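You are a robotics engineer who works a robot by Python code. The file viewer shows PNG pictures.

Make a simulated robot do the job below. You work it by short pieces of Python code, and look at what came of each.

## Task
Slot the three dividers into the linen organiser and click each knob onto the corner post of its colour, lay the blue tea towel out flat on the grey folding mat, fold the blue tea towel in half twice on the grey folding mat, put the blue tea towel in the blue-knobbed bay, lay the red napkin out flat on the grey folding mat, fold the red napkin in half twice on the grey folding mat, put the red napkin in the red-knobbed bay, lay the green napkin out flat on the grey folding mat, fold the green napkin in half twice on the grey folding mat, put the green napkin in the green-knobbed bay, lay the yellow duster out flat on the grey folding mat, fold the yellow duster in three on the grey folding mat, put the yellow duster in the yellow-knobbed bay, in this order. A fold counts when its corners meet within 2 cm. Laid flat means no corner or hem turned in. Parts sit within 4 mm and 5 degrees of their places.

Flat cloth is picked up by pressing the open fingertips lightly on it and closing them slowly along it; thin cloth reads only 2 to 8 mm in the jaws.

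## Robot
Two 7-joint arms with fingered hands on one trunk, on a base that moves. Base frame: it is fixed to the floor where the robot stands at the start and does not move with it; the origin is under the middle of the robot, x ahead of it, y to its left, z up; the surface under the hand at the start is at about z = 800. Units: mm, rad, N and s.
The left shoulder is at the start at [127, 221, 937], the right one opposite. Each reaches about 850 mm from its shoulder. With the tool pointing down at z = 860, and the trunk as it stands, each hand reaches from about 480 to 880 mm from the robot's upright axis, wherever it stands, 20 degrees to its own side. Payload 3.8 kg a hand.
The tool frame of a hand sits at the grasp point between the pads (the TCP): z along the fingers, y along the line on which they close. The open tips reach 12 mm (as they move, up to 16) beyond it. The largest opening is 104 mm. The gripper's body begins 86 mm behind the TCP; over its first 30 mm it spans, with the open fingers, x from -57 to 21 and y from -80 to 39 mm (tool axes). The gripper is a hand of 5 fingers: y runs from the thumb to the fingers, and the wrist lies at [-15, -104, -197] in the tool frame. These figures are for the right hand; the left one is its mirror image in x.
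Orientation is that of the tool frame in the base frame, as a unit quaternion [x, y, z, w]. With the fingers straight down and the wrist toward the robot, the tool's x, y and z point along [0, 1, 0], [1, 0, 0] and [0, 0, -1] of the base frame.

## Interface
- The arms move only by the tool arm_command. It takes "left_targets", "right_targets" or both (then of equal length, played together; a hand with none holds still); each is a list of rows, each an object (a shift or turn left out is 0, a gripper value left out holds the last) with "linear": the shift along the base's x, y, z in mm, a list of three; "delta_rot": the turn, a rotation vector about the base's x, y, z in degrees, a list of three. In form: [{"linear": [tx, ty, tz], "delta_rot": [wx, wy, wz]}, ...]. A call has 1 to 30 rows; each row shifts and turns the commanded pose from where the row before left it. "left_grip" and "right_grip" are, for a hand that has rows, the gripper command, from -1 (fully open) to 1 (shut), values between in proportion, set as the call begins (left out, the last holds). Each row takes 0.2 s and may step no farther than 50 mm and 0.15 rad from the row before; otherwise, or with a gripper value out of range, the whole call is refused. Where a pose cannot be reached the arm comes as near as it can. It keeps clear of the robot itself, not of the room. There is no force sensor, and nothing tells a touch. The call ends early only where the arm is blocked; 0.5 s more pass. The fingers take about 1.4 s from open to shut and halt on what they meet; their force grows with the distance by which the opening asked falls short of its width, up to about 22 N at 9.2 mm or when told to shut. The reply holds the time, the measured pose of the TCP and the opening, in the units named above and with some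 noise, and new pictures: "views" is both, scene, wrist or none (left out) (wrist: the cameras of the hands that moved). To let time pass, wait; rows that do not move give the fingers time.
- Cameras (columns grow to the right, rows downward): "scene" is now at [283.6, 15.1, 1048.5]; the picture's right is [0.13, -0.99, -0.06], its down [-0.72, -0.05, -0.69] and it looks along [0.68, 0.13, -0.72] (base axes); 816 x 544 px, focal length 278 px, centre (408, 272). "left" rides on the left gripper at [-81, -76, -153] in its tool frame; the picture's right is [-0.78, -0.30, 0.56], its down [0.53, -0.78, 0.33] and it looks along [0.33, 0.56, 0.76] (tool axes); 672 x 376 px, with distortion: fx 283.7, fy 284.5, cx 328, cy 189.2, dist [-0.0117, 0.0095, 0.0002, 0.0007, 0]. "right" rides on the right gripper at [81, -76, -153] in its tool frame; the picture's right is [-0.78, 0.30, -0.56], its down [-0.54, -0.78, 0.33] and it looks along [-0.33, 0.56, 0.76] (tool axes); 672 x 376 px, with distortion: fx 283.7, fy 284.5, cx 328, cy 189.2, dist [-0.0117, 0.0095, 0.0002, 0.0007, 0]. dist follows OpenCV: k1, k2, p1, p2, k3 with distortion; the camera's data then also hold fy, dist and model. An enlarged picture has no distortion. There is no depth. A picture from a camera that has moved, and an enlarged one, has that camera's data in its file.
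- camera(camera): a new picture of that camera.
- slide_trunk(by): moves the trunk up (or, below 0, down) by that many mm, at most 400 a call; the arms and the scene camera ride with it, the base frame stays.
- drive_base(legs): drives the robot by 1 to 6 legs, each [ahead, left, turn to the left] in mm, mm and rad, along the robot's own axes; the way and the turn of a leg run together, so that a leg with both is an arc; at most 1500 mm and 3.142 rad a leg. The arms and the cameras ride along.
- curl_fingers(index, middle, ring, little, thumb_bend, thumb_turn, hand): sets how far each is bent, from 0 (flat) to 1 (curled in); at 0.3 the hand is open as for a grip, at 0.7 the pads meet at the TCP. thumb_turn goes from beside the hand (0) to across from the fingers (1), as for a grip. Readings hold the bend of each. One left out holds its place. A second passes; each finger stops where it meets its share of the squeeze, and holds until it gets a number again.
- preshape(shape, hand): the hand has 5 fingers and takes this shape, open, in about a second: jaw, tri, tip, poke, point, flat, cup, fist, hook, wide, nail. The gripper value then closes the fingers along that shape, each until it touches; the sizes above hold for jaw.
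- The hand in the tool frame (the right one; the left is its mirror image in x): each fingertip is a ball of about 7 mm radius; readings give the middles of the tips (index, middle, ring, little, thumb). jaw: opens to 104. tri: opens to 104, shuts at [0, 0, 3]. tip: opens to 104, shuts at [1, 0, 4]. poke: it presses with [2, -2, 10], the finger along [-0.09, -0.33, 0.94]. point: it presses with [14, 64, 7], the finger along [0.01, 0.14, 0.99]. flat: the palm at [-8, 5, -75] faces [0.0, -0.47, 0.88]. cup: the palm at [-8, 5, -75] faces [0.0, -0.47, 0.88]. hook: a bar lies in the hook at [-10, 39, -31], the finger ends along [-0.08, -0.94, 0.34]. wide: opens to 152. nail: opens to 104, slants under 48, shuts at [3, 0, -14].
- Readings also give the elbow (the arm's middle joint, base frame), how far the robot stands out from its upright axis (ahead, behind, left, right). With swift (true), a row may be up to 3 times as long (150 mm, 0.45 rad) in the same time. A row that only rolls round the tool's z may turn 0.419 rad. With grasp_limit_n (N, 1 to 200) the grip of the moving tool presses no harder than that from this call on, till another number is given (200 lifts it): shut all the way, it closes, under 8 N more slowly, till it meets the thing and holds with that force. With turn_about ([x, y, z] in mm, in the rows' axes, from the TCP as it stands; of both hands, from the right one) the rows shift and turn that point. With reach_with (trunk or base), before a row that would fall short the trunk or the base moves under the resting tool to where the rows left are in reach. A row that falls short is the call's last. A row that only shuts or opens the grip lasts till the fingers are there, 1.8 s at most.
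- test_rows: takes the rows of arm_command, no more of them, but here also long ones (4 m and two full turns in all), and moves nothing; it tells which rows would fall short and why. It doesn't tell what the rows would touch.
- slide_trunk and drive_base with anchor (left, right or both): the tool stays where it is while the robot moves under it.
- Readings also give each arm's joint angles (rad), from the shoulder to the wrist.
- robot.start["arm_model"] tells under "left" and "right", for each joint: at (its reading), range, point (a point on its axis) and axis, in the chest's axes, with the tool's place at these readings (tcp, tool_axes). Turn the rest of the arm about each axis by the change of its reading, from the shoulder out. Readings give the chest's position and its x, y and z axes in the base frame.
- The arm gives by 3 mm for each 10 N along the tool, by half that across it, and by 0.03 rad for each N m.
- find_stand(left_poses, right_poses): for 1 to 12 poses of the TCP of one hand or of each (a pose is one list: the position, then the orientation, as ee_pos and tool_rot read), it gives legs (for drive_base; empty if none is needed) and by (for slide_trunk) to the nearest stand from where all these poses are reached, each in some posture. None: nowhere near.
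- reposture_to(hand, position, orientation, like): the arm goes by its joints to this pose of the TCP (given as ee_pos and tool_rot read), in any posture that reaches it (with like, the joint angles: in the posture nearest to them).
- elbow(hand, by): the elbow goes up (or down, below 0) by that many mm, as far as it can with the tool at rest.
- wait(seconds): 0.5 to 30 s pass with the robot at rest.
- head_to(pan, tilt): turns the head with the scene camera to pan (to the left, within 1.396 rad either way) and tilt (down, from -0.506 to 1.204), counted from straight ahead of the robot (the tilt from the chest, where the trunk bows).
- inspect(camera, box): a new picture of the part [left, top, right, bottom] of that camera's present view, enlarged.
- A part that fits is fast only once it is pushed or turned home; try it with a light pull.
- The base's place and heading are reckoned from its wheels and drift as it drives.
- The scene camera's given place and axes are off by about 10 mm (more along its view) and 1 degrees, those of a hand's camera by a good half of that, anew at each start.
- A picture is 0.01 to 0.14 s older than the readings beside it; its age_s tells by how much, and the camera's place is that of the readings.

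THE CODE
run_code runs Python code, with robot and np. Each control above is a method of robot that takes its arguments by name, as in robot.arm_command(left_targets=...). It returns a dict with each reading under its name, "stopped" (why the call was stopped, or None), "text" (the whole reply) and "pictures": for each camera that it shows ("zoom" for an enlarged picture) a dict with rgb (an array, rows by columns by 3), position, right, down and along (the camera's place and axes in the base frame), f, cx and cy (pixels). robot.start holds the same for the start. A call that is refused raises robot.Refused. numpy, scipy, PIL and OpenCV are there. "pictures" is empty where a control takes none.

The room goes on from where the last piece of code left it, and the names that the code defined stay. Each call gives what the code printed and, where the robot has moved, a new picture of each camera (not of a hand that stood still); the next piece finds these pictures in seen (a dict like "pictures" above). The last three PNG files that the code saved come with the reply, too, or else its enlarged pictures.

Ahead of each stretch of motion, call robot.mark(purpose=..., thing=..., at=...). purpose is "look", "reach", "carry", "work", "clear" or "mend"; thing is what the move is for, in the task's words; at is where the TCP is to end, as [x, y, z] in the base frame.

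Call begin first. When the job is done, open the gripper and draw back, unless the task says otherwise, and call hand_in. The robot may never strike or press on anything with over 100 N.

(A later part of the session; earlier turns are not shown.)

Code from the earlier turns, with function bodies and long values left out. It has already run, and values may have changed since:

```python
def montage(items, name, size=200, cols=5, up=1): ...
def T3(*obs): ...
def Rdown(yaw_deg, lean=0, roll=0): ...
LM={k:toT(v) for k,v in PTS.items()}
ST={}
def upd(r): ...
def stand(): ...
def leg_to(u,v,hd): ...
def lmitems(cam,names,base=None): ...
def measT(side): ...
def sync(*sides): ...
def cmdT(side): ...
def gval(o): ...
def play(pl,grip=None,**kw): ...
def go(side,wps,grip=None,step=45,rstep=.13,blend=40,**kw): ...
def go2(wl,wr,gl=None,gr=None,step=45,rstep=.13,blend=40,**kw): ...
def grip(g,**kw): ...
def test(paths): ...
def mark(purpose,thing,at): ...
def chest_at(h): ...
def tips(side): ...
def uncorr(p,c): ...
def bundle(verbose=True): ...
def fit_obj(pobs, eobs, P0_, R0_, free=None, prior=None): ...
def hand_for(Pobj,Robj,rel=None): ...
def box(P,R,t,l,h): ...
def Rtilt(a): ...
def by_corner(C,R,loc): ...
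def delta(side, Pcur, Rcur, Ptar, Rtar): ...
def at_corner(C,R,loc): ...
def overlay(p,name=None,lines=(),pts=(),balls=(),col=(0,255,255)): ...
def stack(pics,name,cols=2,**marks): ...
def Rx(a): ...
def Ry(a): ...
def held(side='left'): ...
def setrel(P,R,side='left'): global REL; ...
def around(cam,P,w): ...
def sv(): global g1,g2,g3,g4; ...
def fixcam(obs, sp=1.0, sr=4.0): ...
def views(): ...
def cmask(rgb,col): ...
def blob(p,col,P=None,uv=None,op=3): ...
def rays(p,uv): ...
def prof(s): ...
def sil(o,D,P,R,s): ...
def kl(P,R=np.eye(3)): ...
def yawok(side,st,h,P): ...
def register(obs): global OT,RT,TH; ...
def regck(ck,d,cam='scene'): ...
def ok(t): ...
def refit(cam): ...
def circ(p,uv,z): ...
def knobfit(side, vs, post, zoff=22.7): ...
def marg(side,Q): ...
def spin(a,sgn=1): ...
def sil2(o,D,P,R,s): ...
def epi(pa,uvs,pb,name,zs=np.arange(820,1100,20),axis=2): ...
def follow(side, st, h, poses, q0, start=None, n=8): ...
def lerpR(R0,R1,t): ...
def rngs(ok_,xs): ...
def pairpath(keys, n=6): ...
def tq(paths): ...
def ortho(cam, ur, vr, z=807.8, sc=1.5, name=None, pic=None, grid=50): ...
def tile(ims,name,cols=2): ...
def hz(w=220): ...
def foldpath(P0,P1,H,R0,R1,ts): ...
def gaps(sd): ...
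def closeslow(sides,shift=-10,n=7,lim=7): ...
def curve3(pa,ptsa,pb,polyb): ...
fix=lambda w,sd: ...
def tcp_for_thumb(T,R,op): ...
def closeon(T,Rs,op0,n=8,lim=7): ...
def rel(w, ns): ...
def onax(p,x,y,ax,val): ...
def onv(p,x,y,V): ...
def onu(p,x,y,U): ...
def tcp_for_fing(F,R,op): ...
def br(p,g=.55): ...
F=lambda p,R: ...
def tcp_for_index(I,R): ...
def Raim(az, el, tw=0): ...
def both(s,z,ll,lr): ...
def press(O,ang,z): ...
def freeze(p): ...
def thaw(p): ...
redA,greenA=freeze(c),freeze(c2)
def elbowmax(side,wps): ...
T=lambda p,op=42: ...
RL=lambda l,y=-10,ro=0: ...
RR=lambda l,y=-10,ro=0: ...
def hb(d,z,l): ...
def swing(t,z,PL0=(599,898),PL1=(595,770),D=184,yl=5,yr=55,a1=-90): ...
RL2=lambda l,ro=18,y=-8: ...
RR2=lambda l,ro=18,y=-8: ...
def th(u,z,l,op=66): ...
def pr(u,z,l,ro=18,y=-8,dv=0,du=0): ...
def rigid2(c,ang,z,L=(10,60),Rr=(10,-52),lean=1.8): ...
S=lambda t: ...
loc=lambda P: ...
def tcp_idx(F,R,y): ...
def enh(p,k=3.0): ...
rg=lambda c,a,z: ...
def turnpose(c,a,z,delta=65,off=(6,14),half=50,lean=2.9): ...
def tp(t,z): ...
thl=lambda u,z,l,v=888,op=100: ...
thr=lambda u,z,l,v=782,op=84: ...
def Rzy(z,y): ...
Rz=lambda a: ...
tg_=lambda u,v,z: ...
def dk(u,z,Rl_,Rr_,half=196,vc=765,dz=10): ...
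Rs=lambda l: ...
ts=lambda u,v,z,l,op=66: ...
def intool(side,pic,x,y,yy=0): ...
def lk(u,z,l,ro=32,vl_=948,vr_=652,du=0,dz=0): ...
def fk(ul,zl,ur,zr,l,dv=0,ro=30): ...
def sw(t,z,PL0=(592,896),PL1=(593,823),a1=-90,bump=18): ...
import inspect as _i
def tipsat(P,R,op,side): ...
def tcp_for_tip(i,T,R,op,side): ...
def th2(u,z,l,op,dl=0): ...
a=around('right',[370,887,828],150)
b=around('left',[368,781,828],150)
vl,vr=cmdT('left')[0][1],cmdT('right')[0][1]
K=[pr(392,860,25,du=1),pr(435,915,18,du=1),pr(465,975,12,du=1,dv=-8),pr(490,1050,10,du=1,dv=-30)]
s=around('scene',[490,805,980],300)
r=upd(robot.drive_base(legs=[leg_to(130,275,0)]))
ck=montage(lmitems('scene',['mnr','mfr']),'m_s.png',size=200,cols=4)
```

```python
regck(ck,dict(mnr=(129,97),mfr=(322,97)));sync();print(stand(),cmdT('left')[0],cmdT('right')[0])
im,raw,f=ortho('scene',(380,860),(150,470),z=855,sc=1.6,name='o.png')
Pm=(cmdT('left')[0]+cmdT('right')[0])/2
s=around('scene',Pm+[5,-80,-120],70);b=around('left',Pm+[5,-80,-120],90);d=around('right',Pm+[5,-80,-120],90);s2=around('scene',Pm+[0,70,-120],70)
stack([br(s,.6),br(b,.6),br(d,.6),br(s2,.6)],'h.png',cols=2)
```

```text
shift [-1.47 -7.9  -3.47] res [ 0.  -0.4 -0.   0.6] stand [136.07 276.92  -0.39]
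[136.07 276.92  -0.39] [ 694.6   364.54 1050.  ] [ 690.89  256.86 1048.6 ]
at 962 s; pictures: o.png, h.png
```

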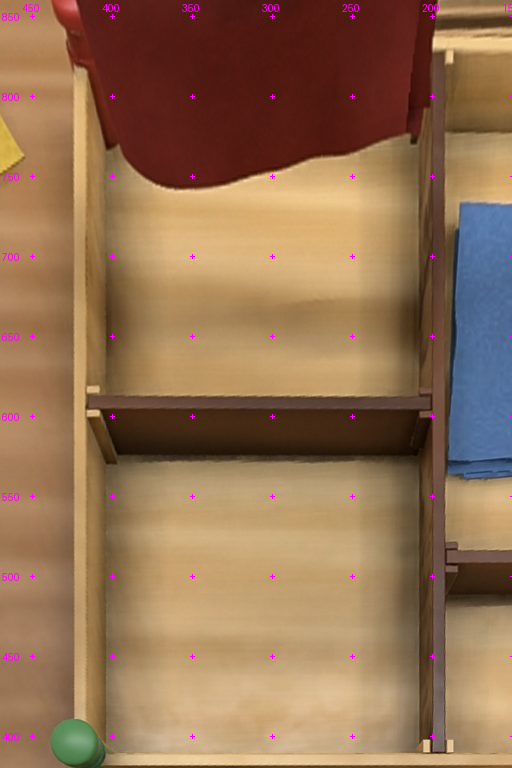

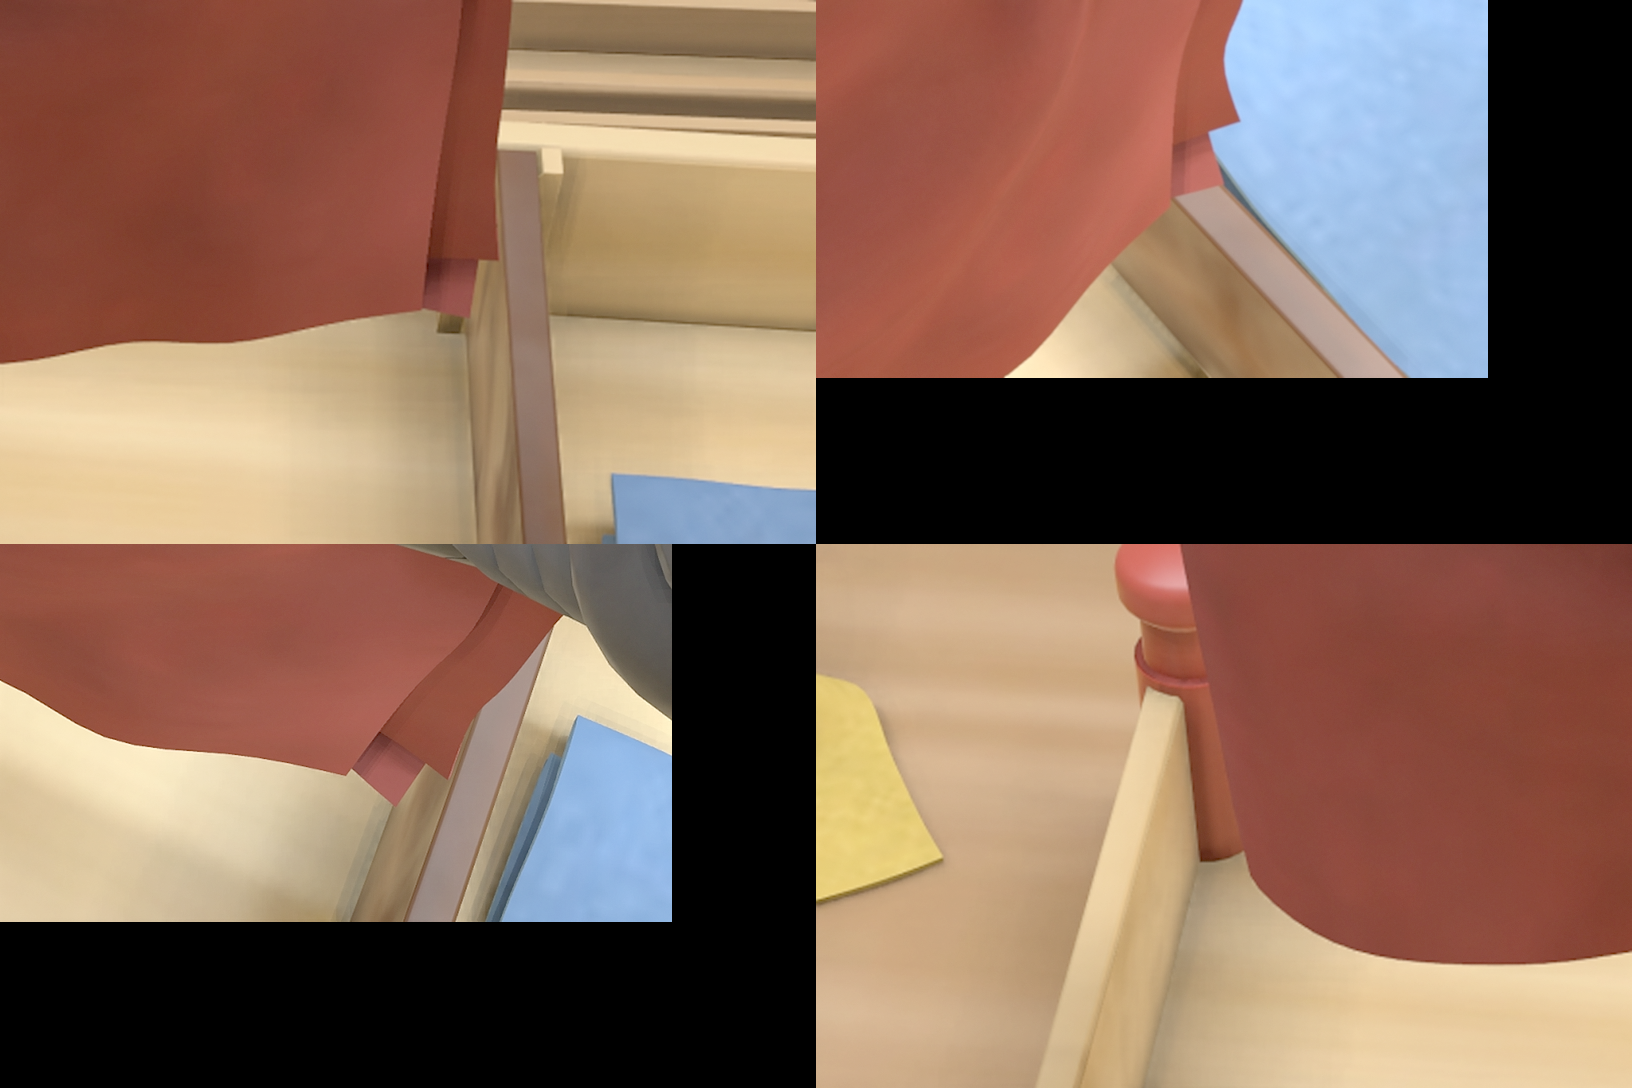

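```python
print('bottom',T3((s,422,308),(b,356,205),(d,346,231)))
print('A',T3((s,498,260),(b,424,121),(d,448,236)))
print('B',T3((s,470,318),(b,408,186),(d,395,262)))
print(measT('left')[0],measT('right')[0])
sA=around('scene',Pm+[5,0,-70],200);bA=around('left',Pm+[5,0,-90],300);dA=around('right',Pm+[5,0,-90],300)
stack([br(sA,.6),br(bA,.6),br(dA,.6)],'h.png',cols=2)
```

```text
bottom (array([695.93, 228.41, 924.98]), [0.8, 0.6, 1.0])
A (array([697.97, 217.49, 934.33]), [0.8, 0.7, 1.2])
B (array([695.73, 220.57, 923.6 ]), [0.6, 0.5, 1.0])
[ 694.6   364.54 1050.  ] [ 690.89  256.86 1048.6 ]
at 962 s; pictures: h.png
```

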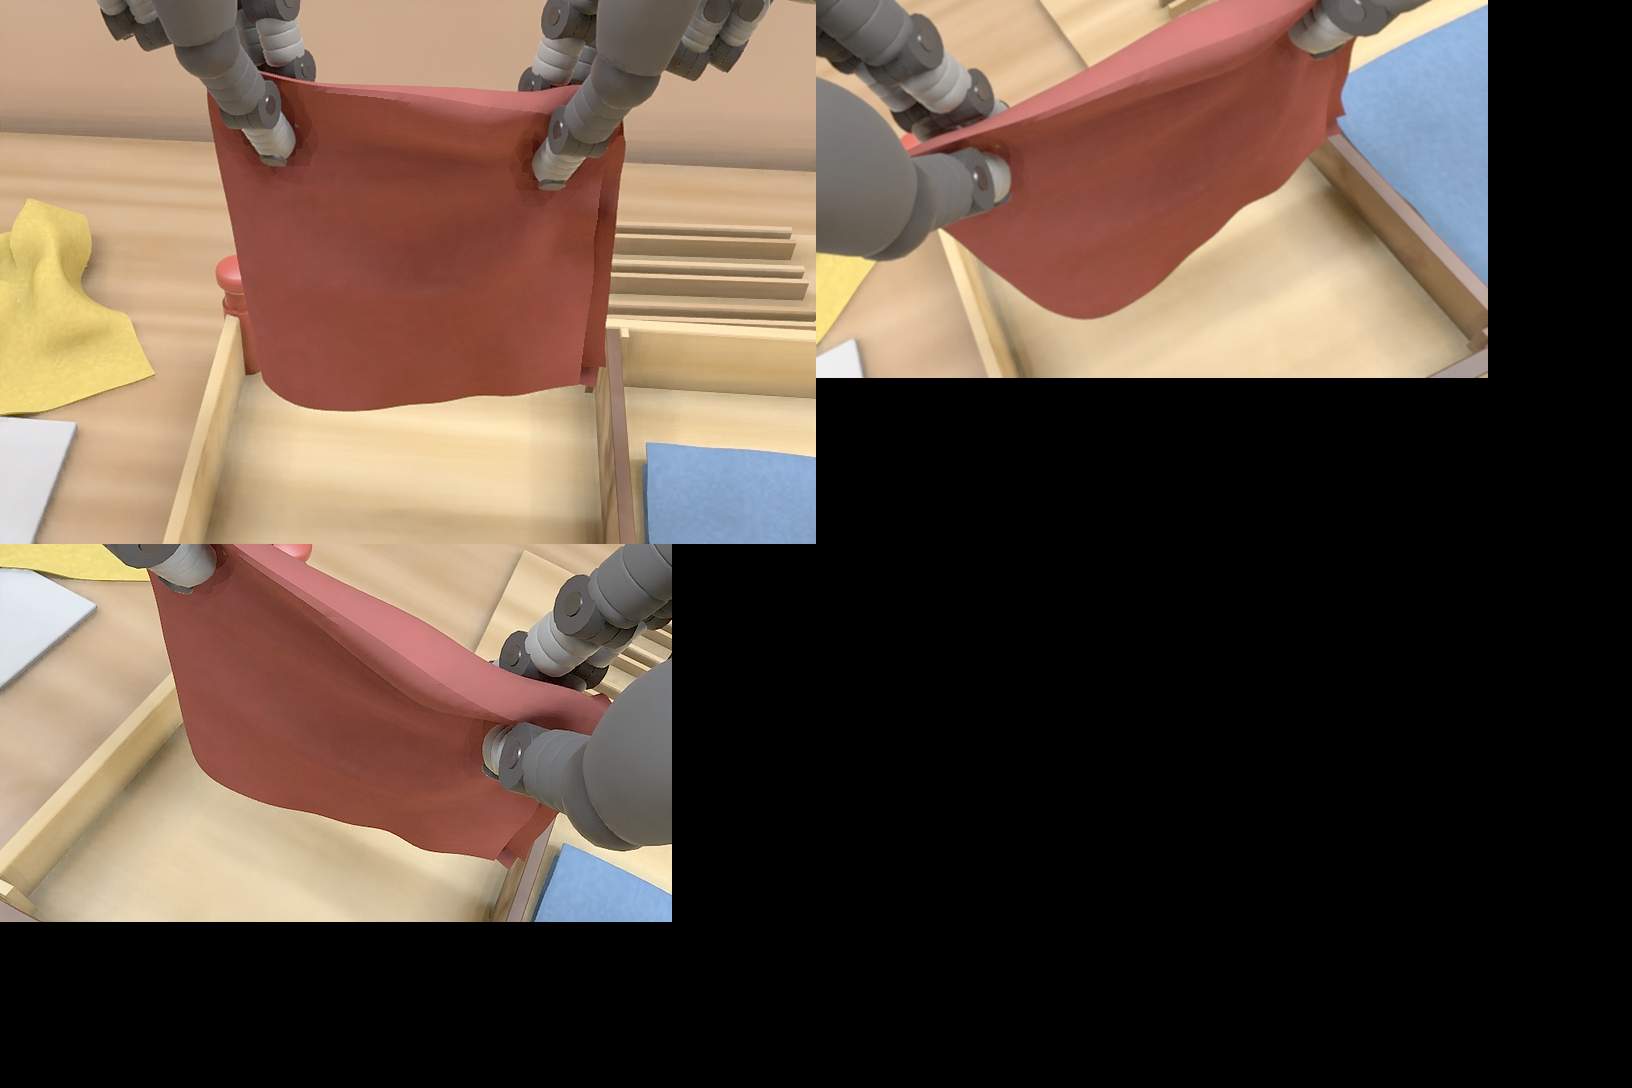

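```python
vl,vr=367.5,261.0
K=[pr(770,1020,12,du=1),pr(803,965,14,du=1),pr(800,940,15,du=1),pr(786,925,16,du=1),pr(762,901,18,du=1),pr(733,875,21,du=1)]
K2=[pr(705,855,24,du=1),pr(688,846,25,du=1)]
print(tq({'left':[k[0] for k in K+K2],'right':[k[1] for k in K+K2]}))
r=go2([k[0] for k in K],[k[1] for k in K],step=16,blend=15)
print(gaps('left'),gaps('right'),measT('left')[0],measT('right')[0])
sA=around('scene',[740,310,850],200);bA=around('left',[770,250,820],260);dA=around('right',[770,370,820],260)
stack([br(sA,.7),br(bA,.7),br(dA,.7)],'h.png',cols=2)
```

```text
every row is in reach
[15.8 17.2] [18.5 19.6] [733.18 365.47 876.1 ] [733.17 259.99 875.7 ]
at 966 s; pictures: scene, right, left, h.png
```

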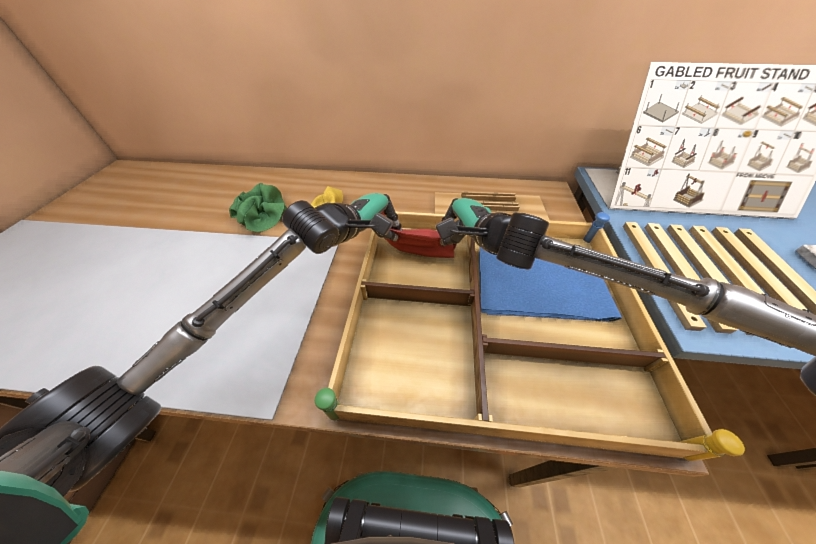

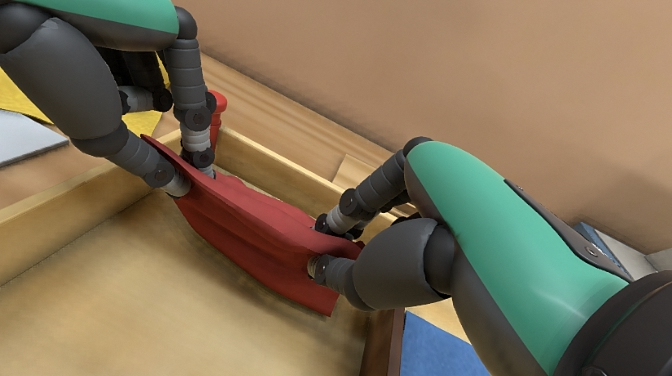

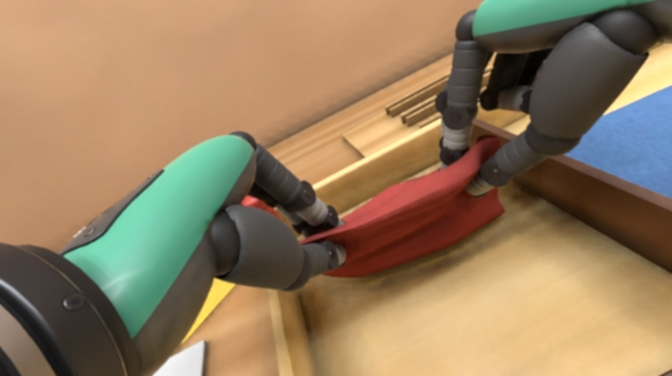

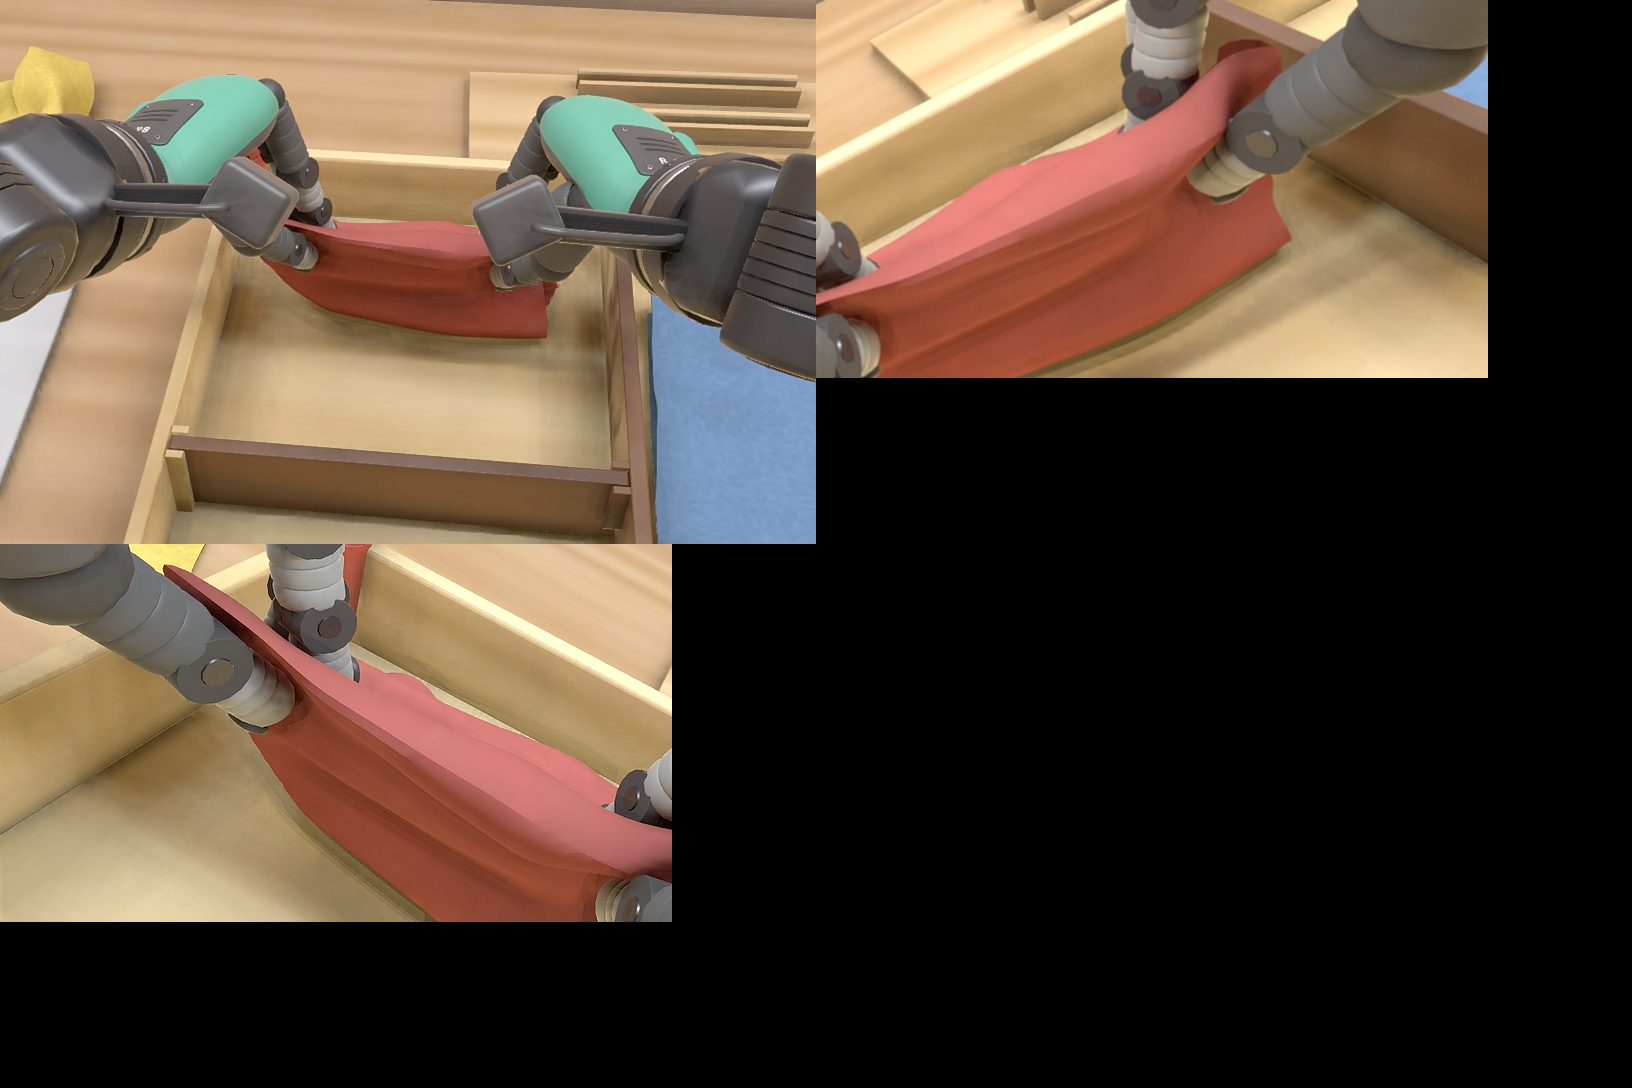

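```python
r=go2([k[0] for k in K2],[k[1] for k in K2],step=12,blend=15)
print(gaps('left'),gaps('right'),measT('left')[0],measT('right')[0])
sA=around('scene',[740,310,830],200);bA=around('left',[770,250,820],260);dA=around('right',[770,370,820],260)
stack([br(sA,.7),br(bA,.7),br(dA,.7)],'h.png',cols=2)
```

```text
[15.8 17.2] [18.5 19.6] [687.8 366.2 847.7] [687.25 260.12 845.6 ]
at 967 s; pictures: scene, right, left, h.png
```

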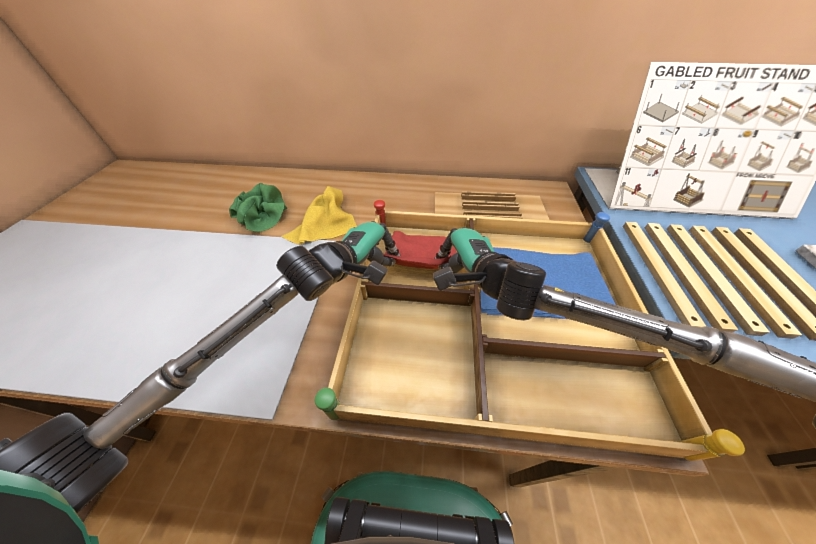

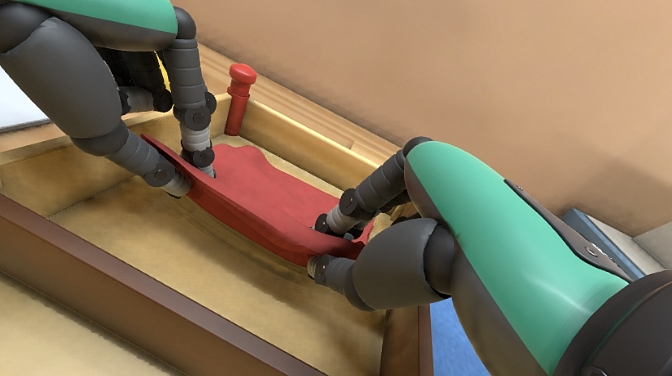

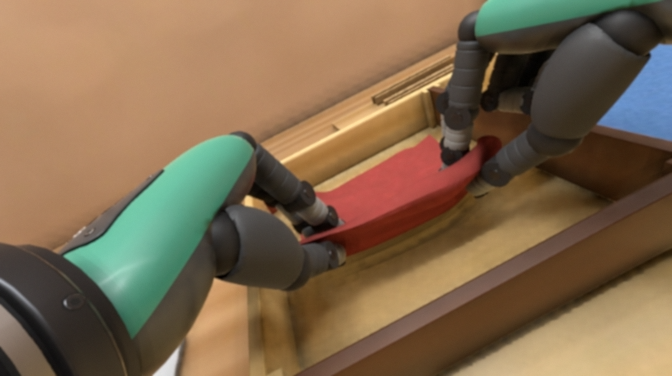

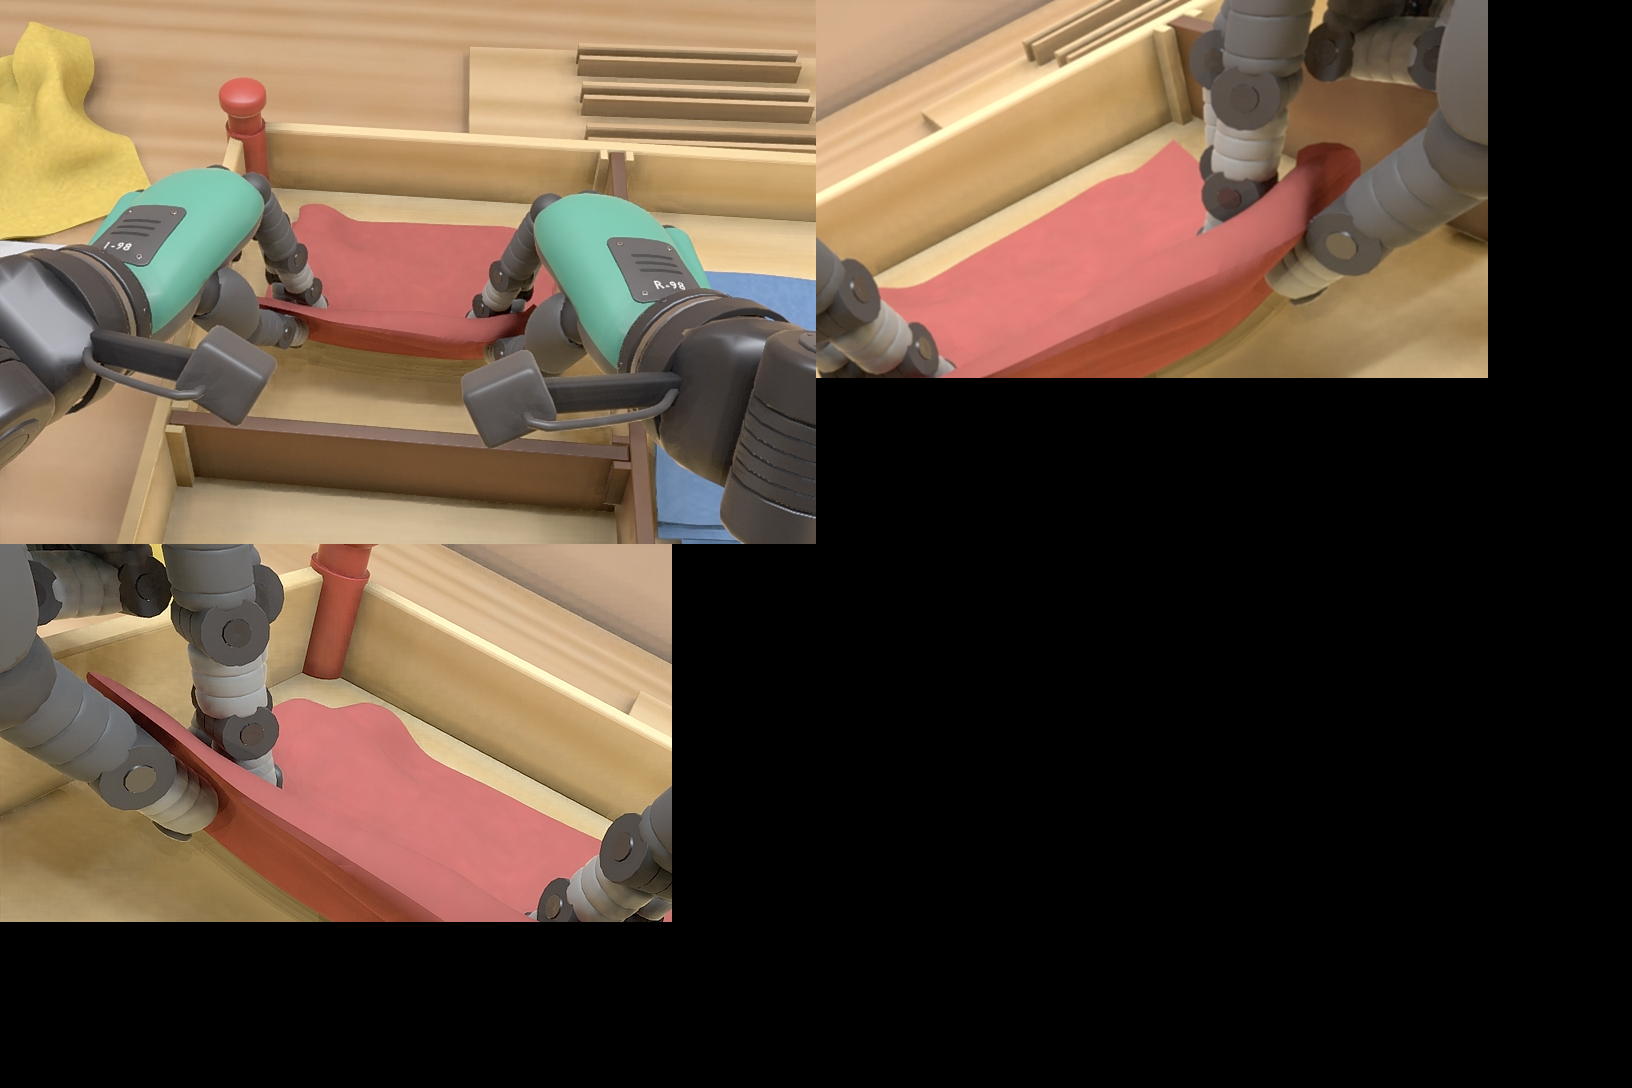

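```python
sA=around('scene',[795,375,820],60);dA=around('right',[795,375,820],90);bA=around('left',[795,375,820],160);bB=around('left',[795,230,820],90)
stack([enh(sA,2),enh(dA,2),enh(bA,2),enh(bB,2)],'h.png',cols=2)
```

```text
at 967 s; pictures: h.png
```

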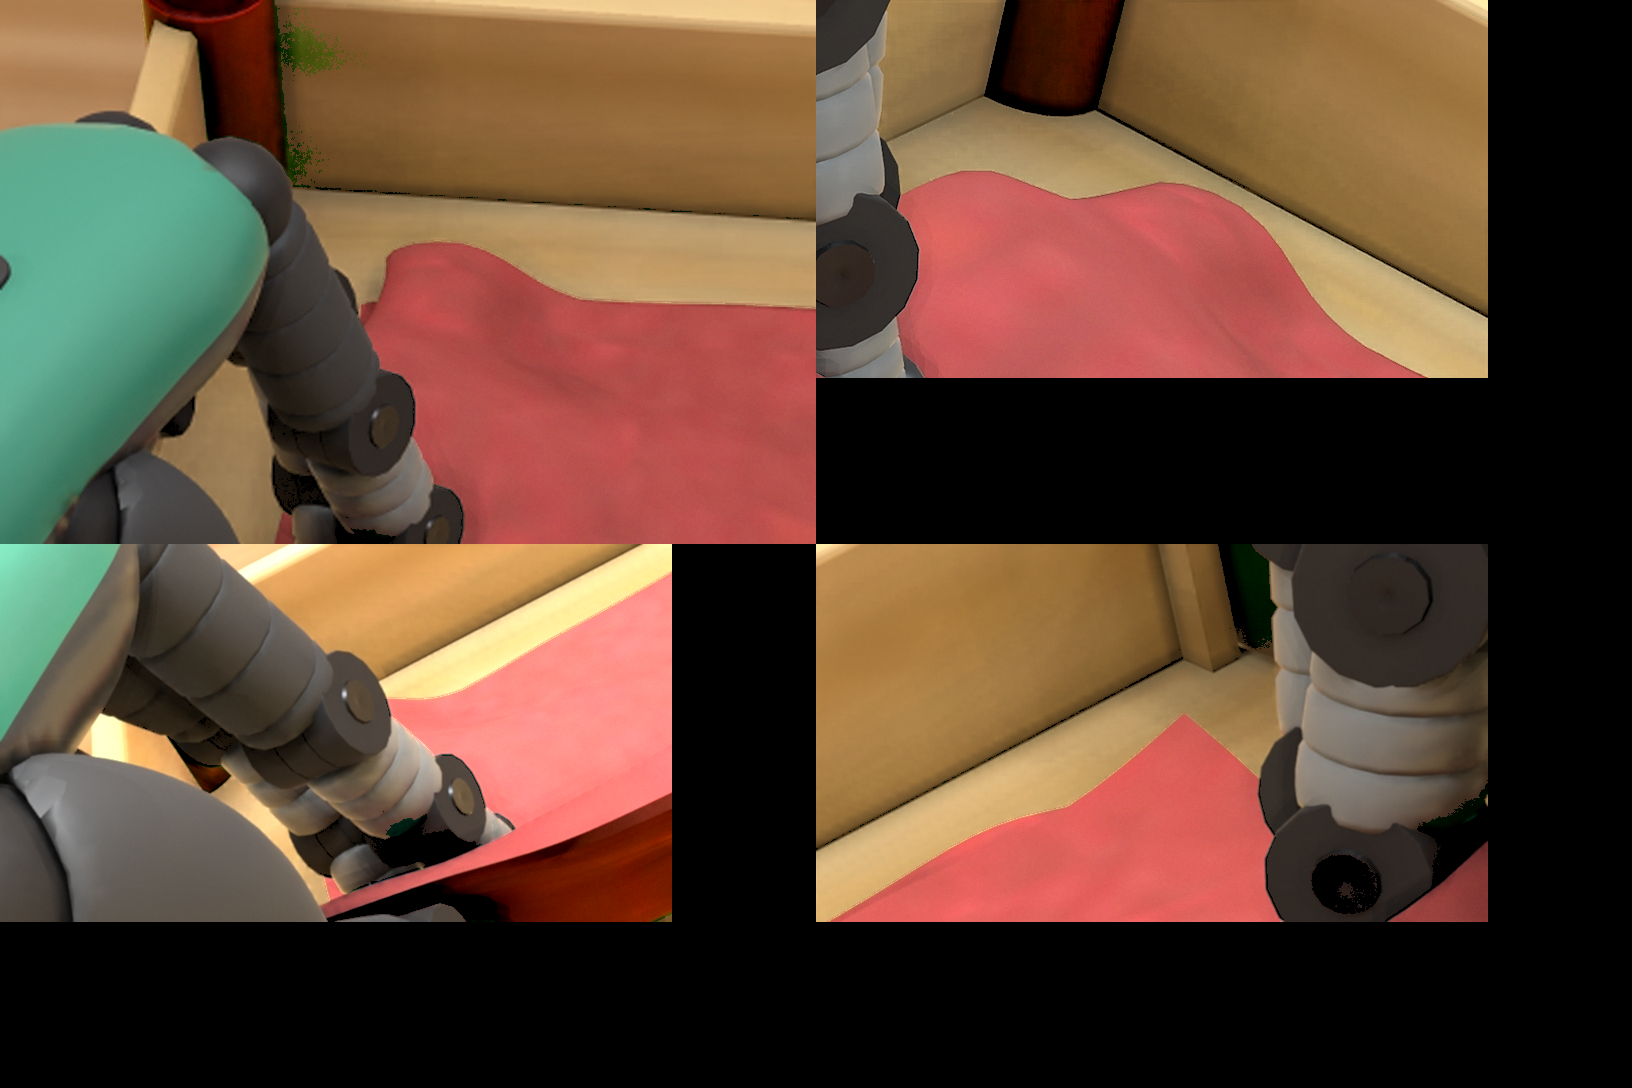

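```python
mark('clear','red napkin',[610,314,940])
K=[pr(687,847,25),pr(684,850,24),pr(678,854,23),pr(668,860,21),pr(656,868,19),pr(643,879,16),pr(630,895,13),pr(620,917,10),pr(612,945,8)]
print(tq({'left':[k[0] for k in K],'right':[k[1] for k in K]}))
r=play({'left':[k[0] for k in K],'right':[k[1] for k in K]},{'left':42,'right':42},grasp_limit_n=200)
sA=around('scene',[725,310,820],170);bA=around('left',[740,290,820],300);dA=around('right',[740,330,820],300)
stack([sA,bA,dA],'h.png',cols=2)
```

```text
every row is in reach
at 970 s; pictures: scene, right, left, h.png
```

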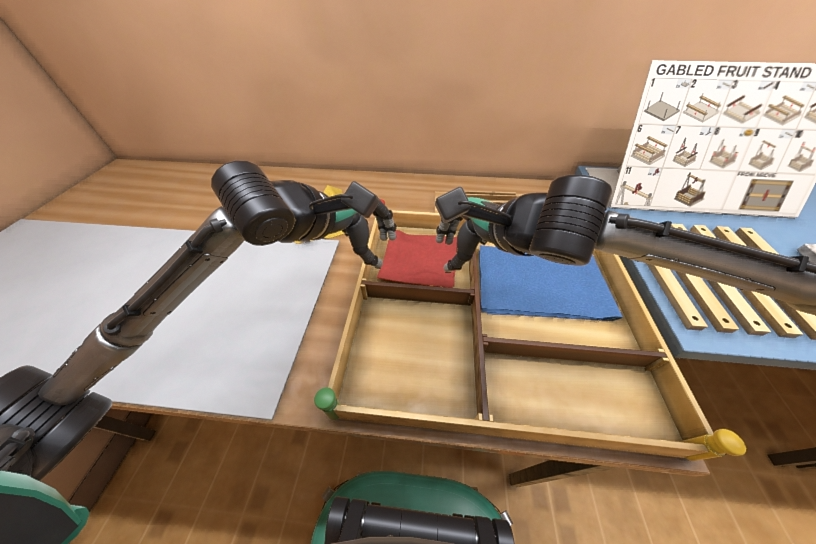

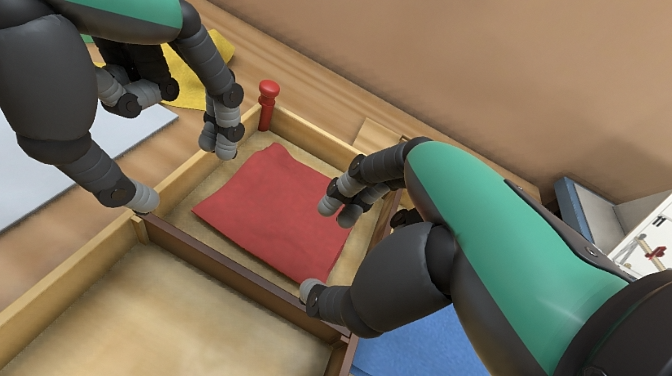

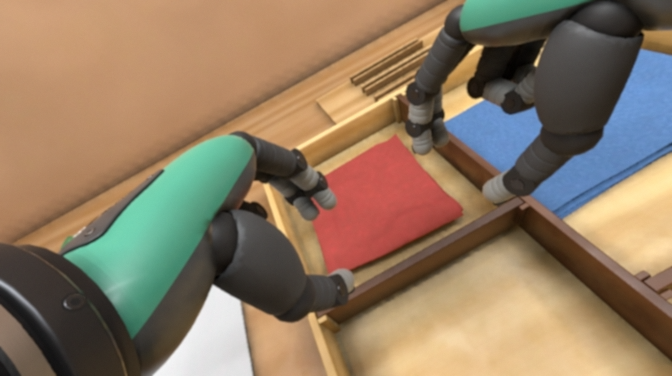

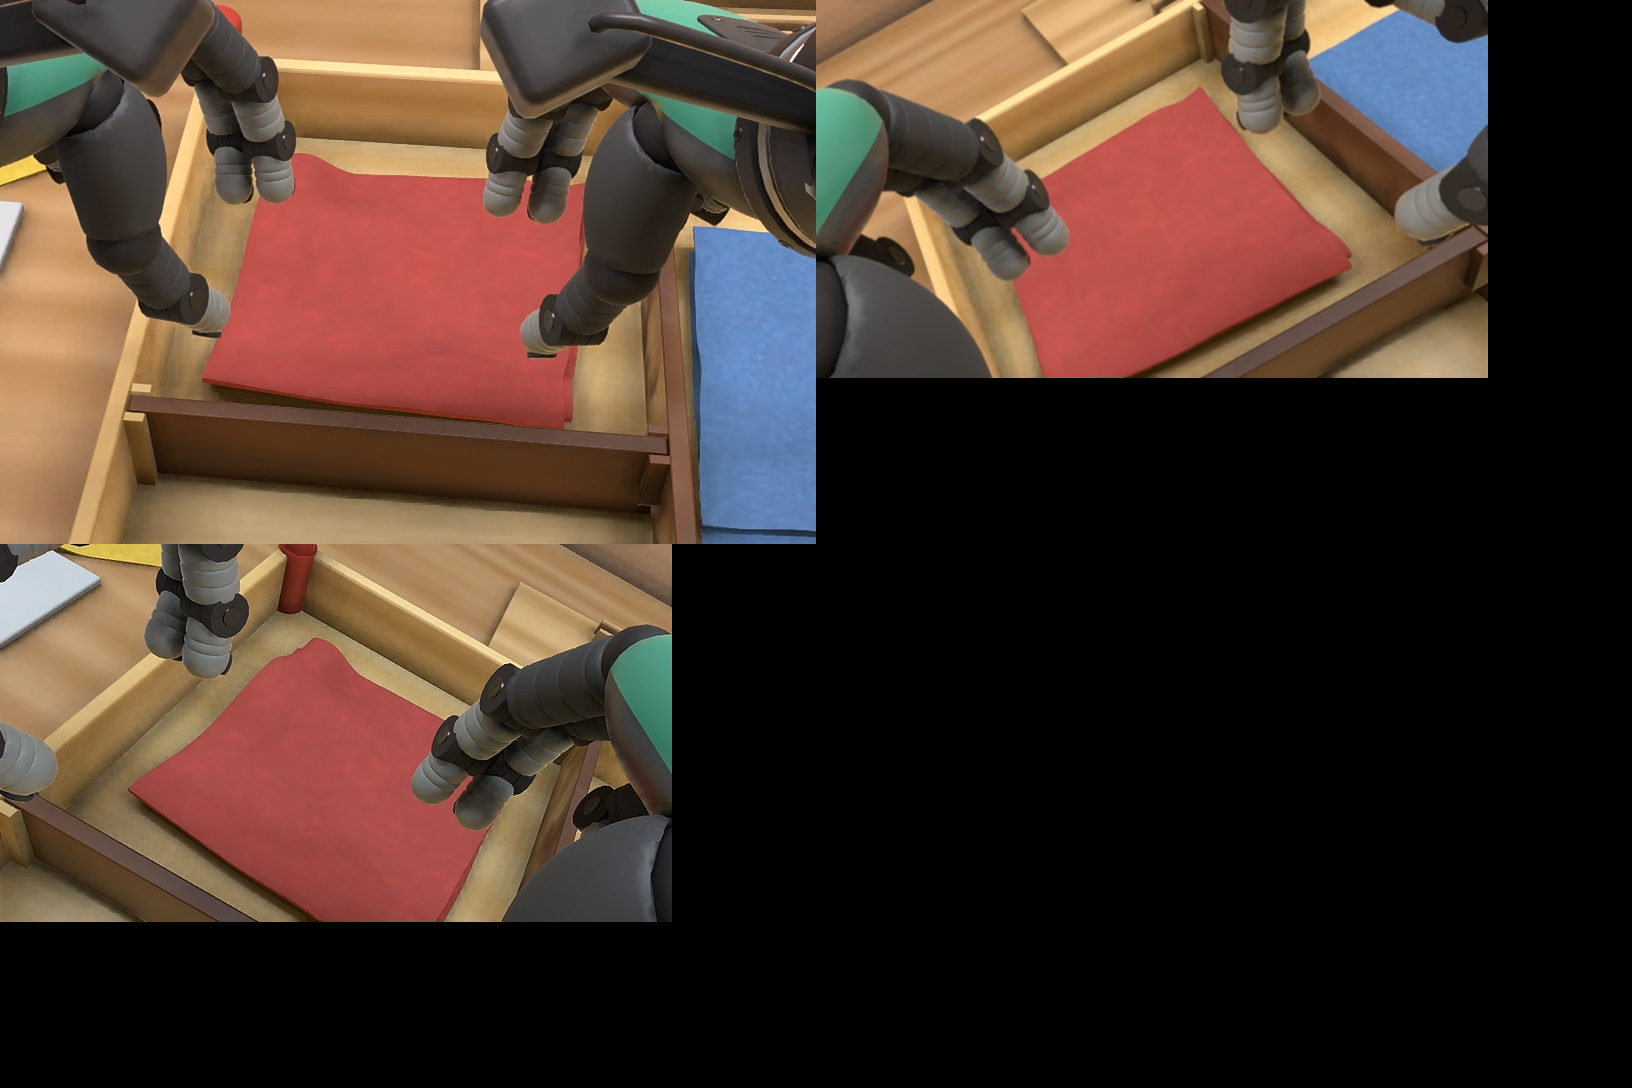

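```python
bB=around('left',[795,230,820],56);bC=around('left',[730,225,820],112);dA=around('right',[790,385,820],70);dB=around('right',[720,225,820],130)
stack([enh(bB,2),enh(bC,2),enh(dA,2),enh(dB,2)],'h.png',cols=2)
```

```text
at 970 s; pictures: h.png
```

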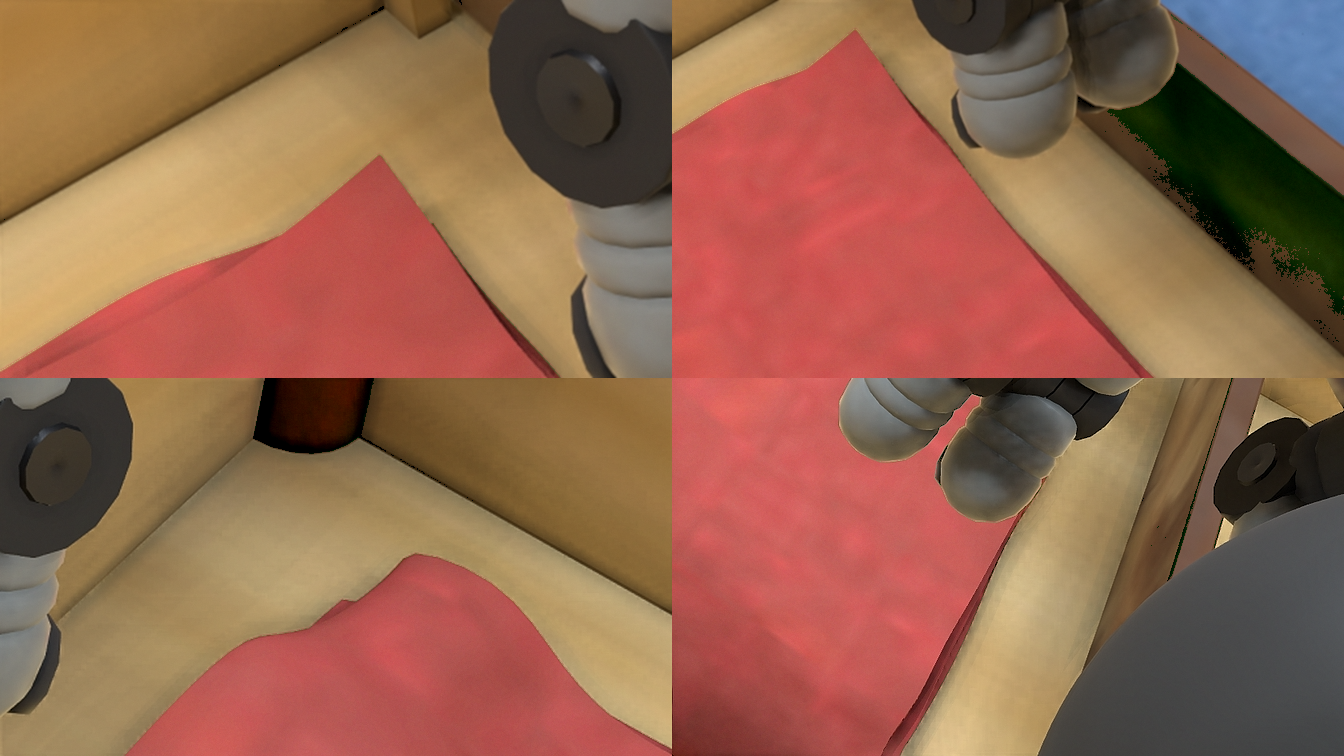

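```python
g1=around('scene',[860,770,830],75);g2=around('right',[860,770,830],80)
gA=thaw(greenA)
stack([br(g1,.7),br(g2,.7),br(gA,.7)],'h.png',cols=2)
greenB=freeze(g1)
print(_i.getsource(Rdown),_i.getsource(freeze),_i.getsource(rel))
```

```text
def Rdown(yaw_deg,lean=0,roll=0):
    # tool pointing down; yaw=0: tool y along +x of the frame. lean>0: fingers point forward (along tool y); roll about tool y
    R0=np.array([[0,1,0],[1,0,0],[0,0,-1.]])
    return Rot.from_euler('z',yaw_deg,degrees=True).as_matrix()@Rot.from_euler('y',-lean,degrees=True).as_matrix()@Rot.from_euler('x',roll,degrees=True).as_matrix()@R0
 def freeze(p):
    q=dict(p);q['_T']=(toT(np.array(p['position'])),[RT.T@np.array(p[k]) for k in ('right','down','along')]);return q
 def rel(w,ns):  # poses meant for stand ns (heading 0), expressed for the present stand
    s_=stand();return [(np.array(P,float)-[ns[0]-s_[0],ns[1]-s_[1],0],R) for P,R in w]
at 970 s; pictures: h.png
```

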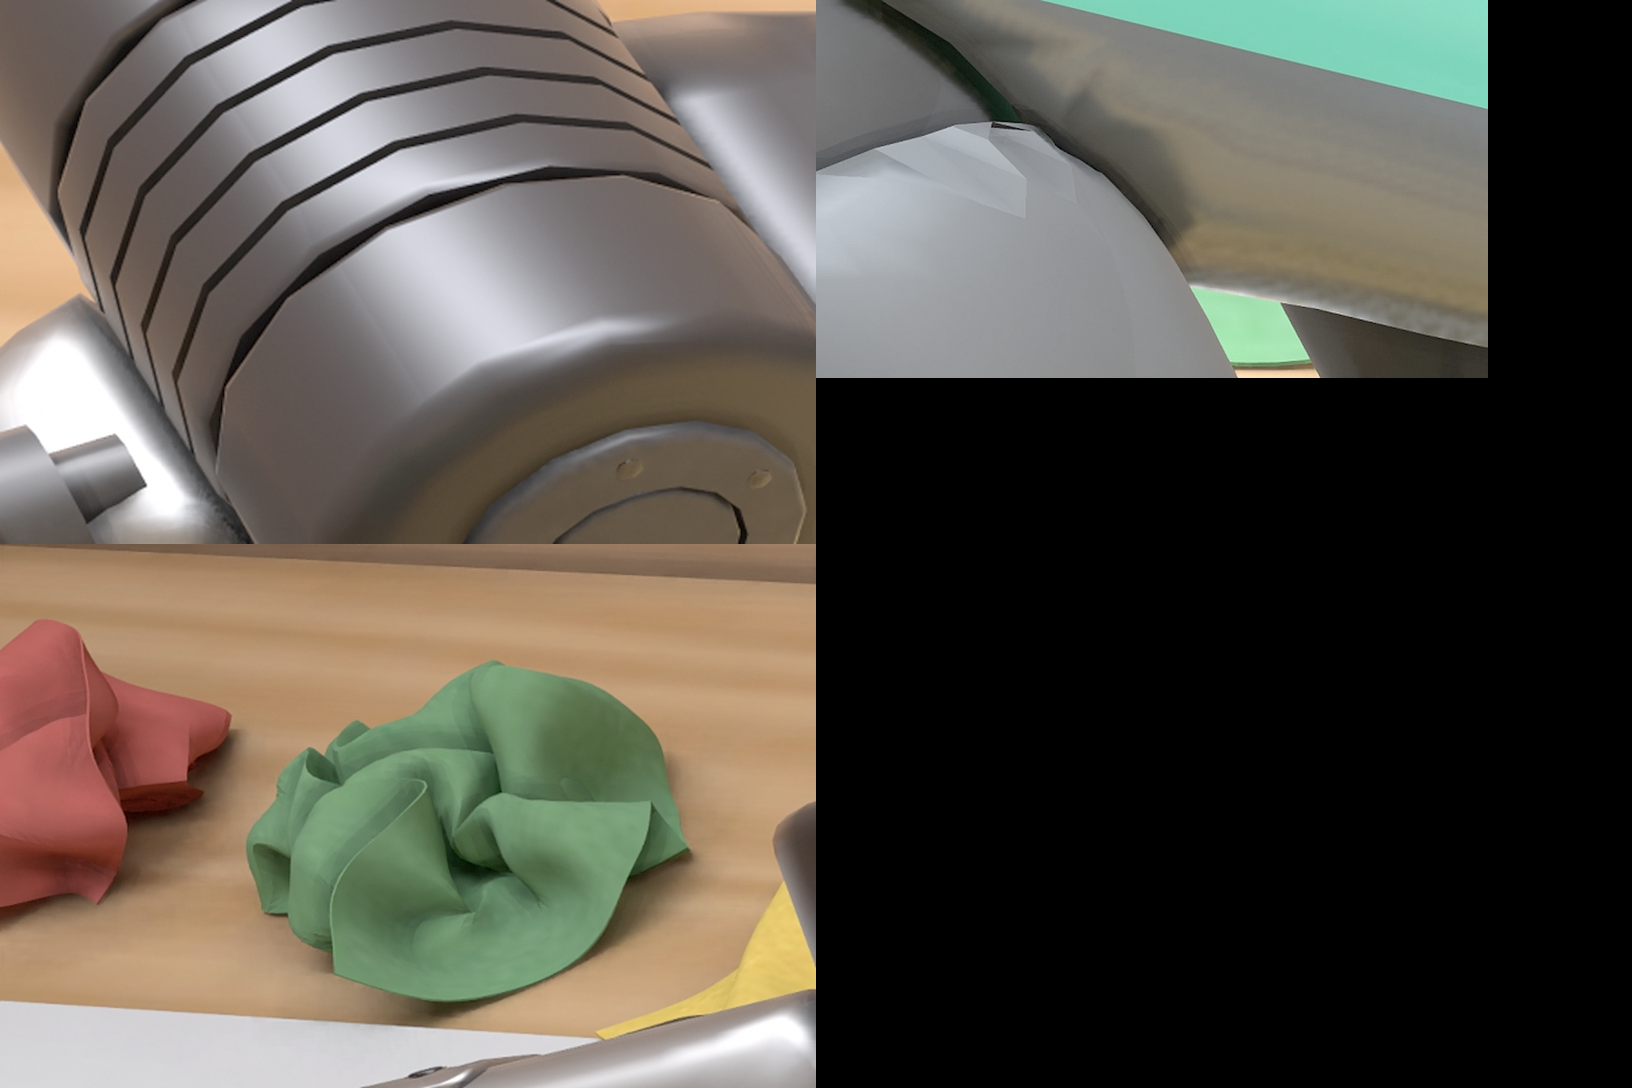

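```python
mark('clear','red napkin',[650,80,1010])
wl=[([650,470,1010],Rdown(-15,12,-10))];wr=[([650,85,1010],Rdown(45,8,5))]
print(tq({'left':wl,'right':wr}))
r=go2(wl,wr,step=30)
sA=around('scene',[790,228,820],45);dA=around('right',[790,228,820],56);sB=around('scene',[725,310,820],140);sC=around('scene',[790,385,820],45)
stack([enh(sA,2),enh(dA,2),sB,enh(sC,2)],'h.png',cols=2)
```

```text
every row is in reach
at 972 s; pictures: scene, right, left, h.png
```

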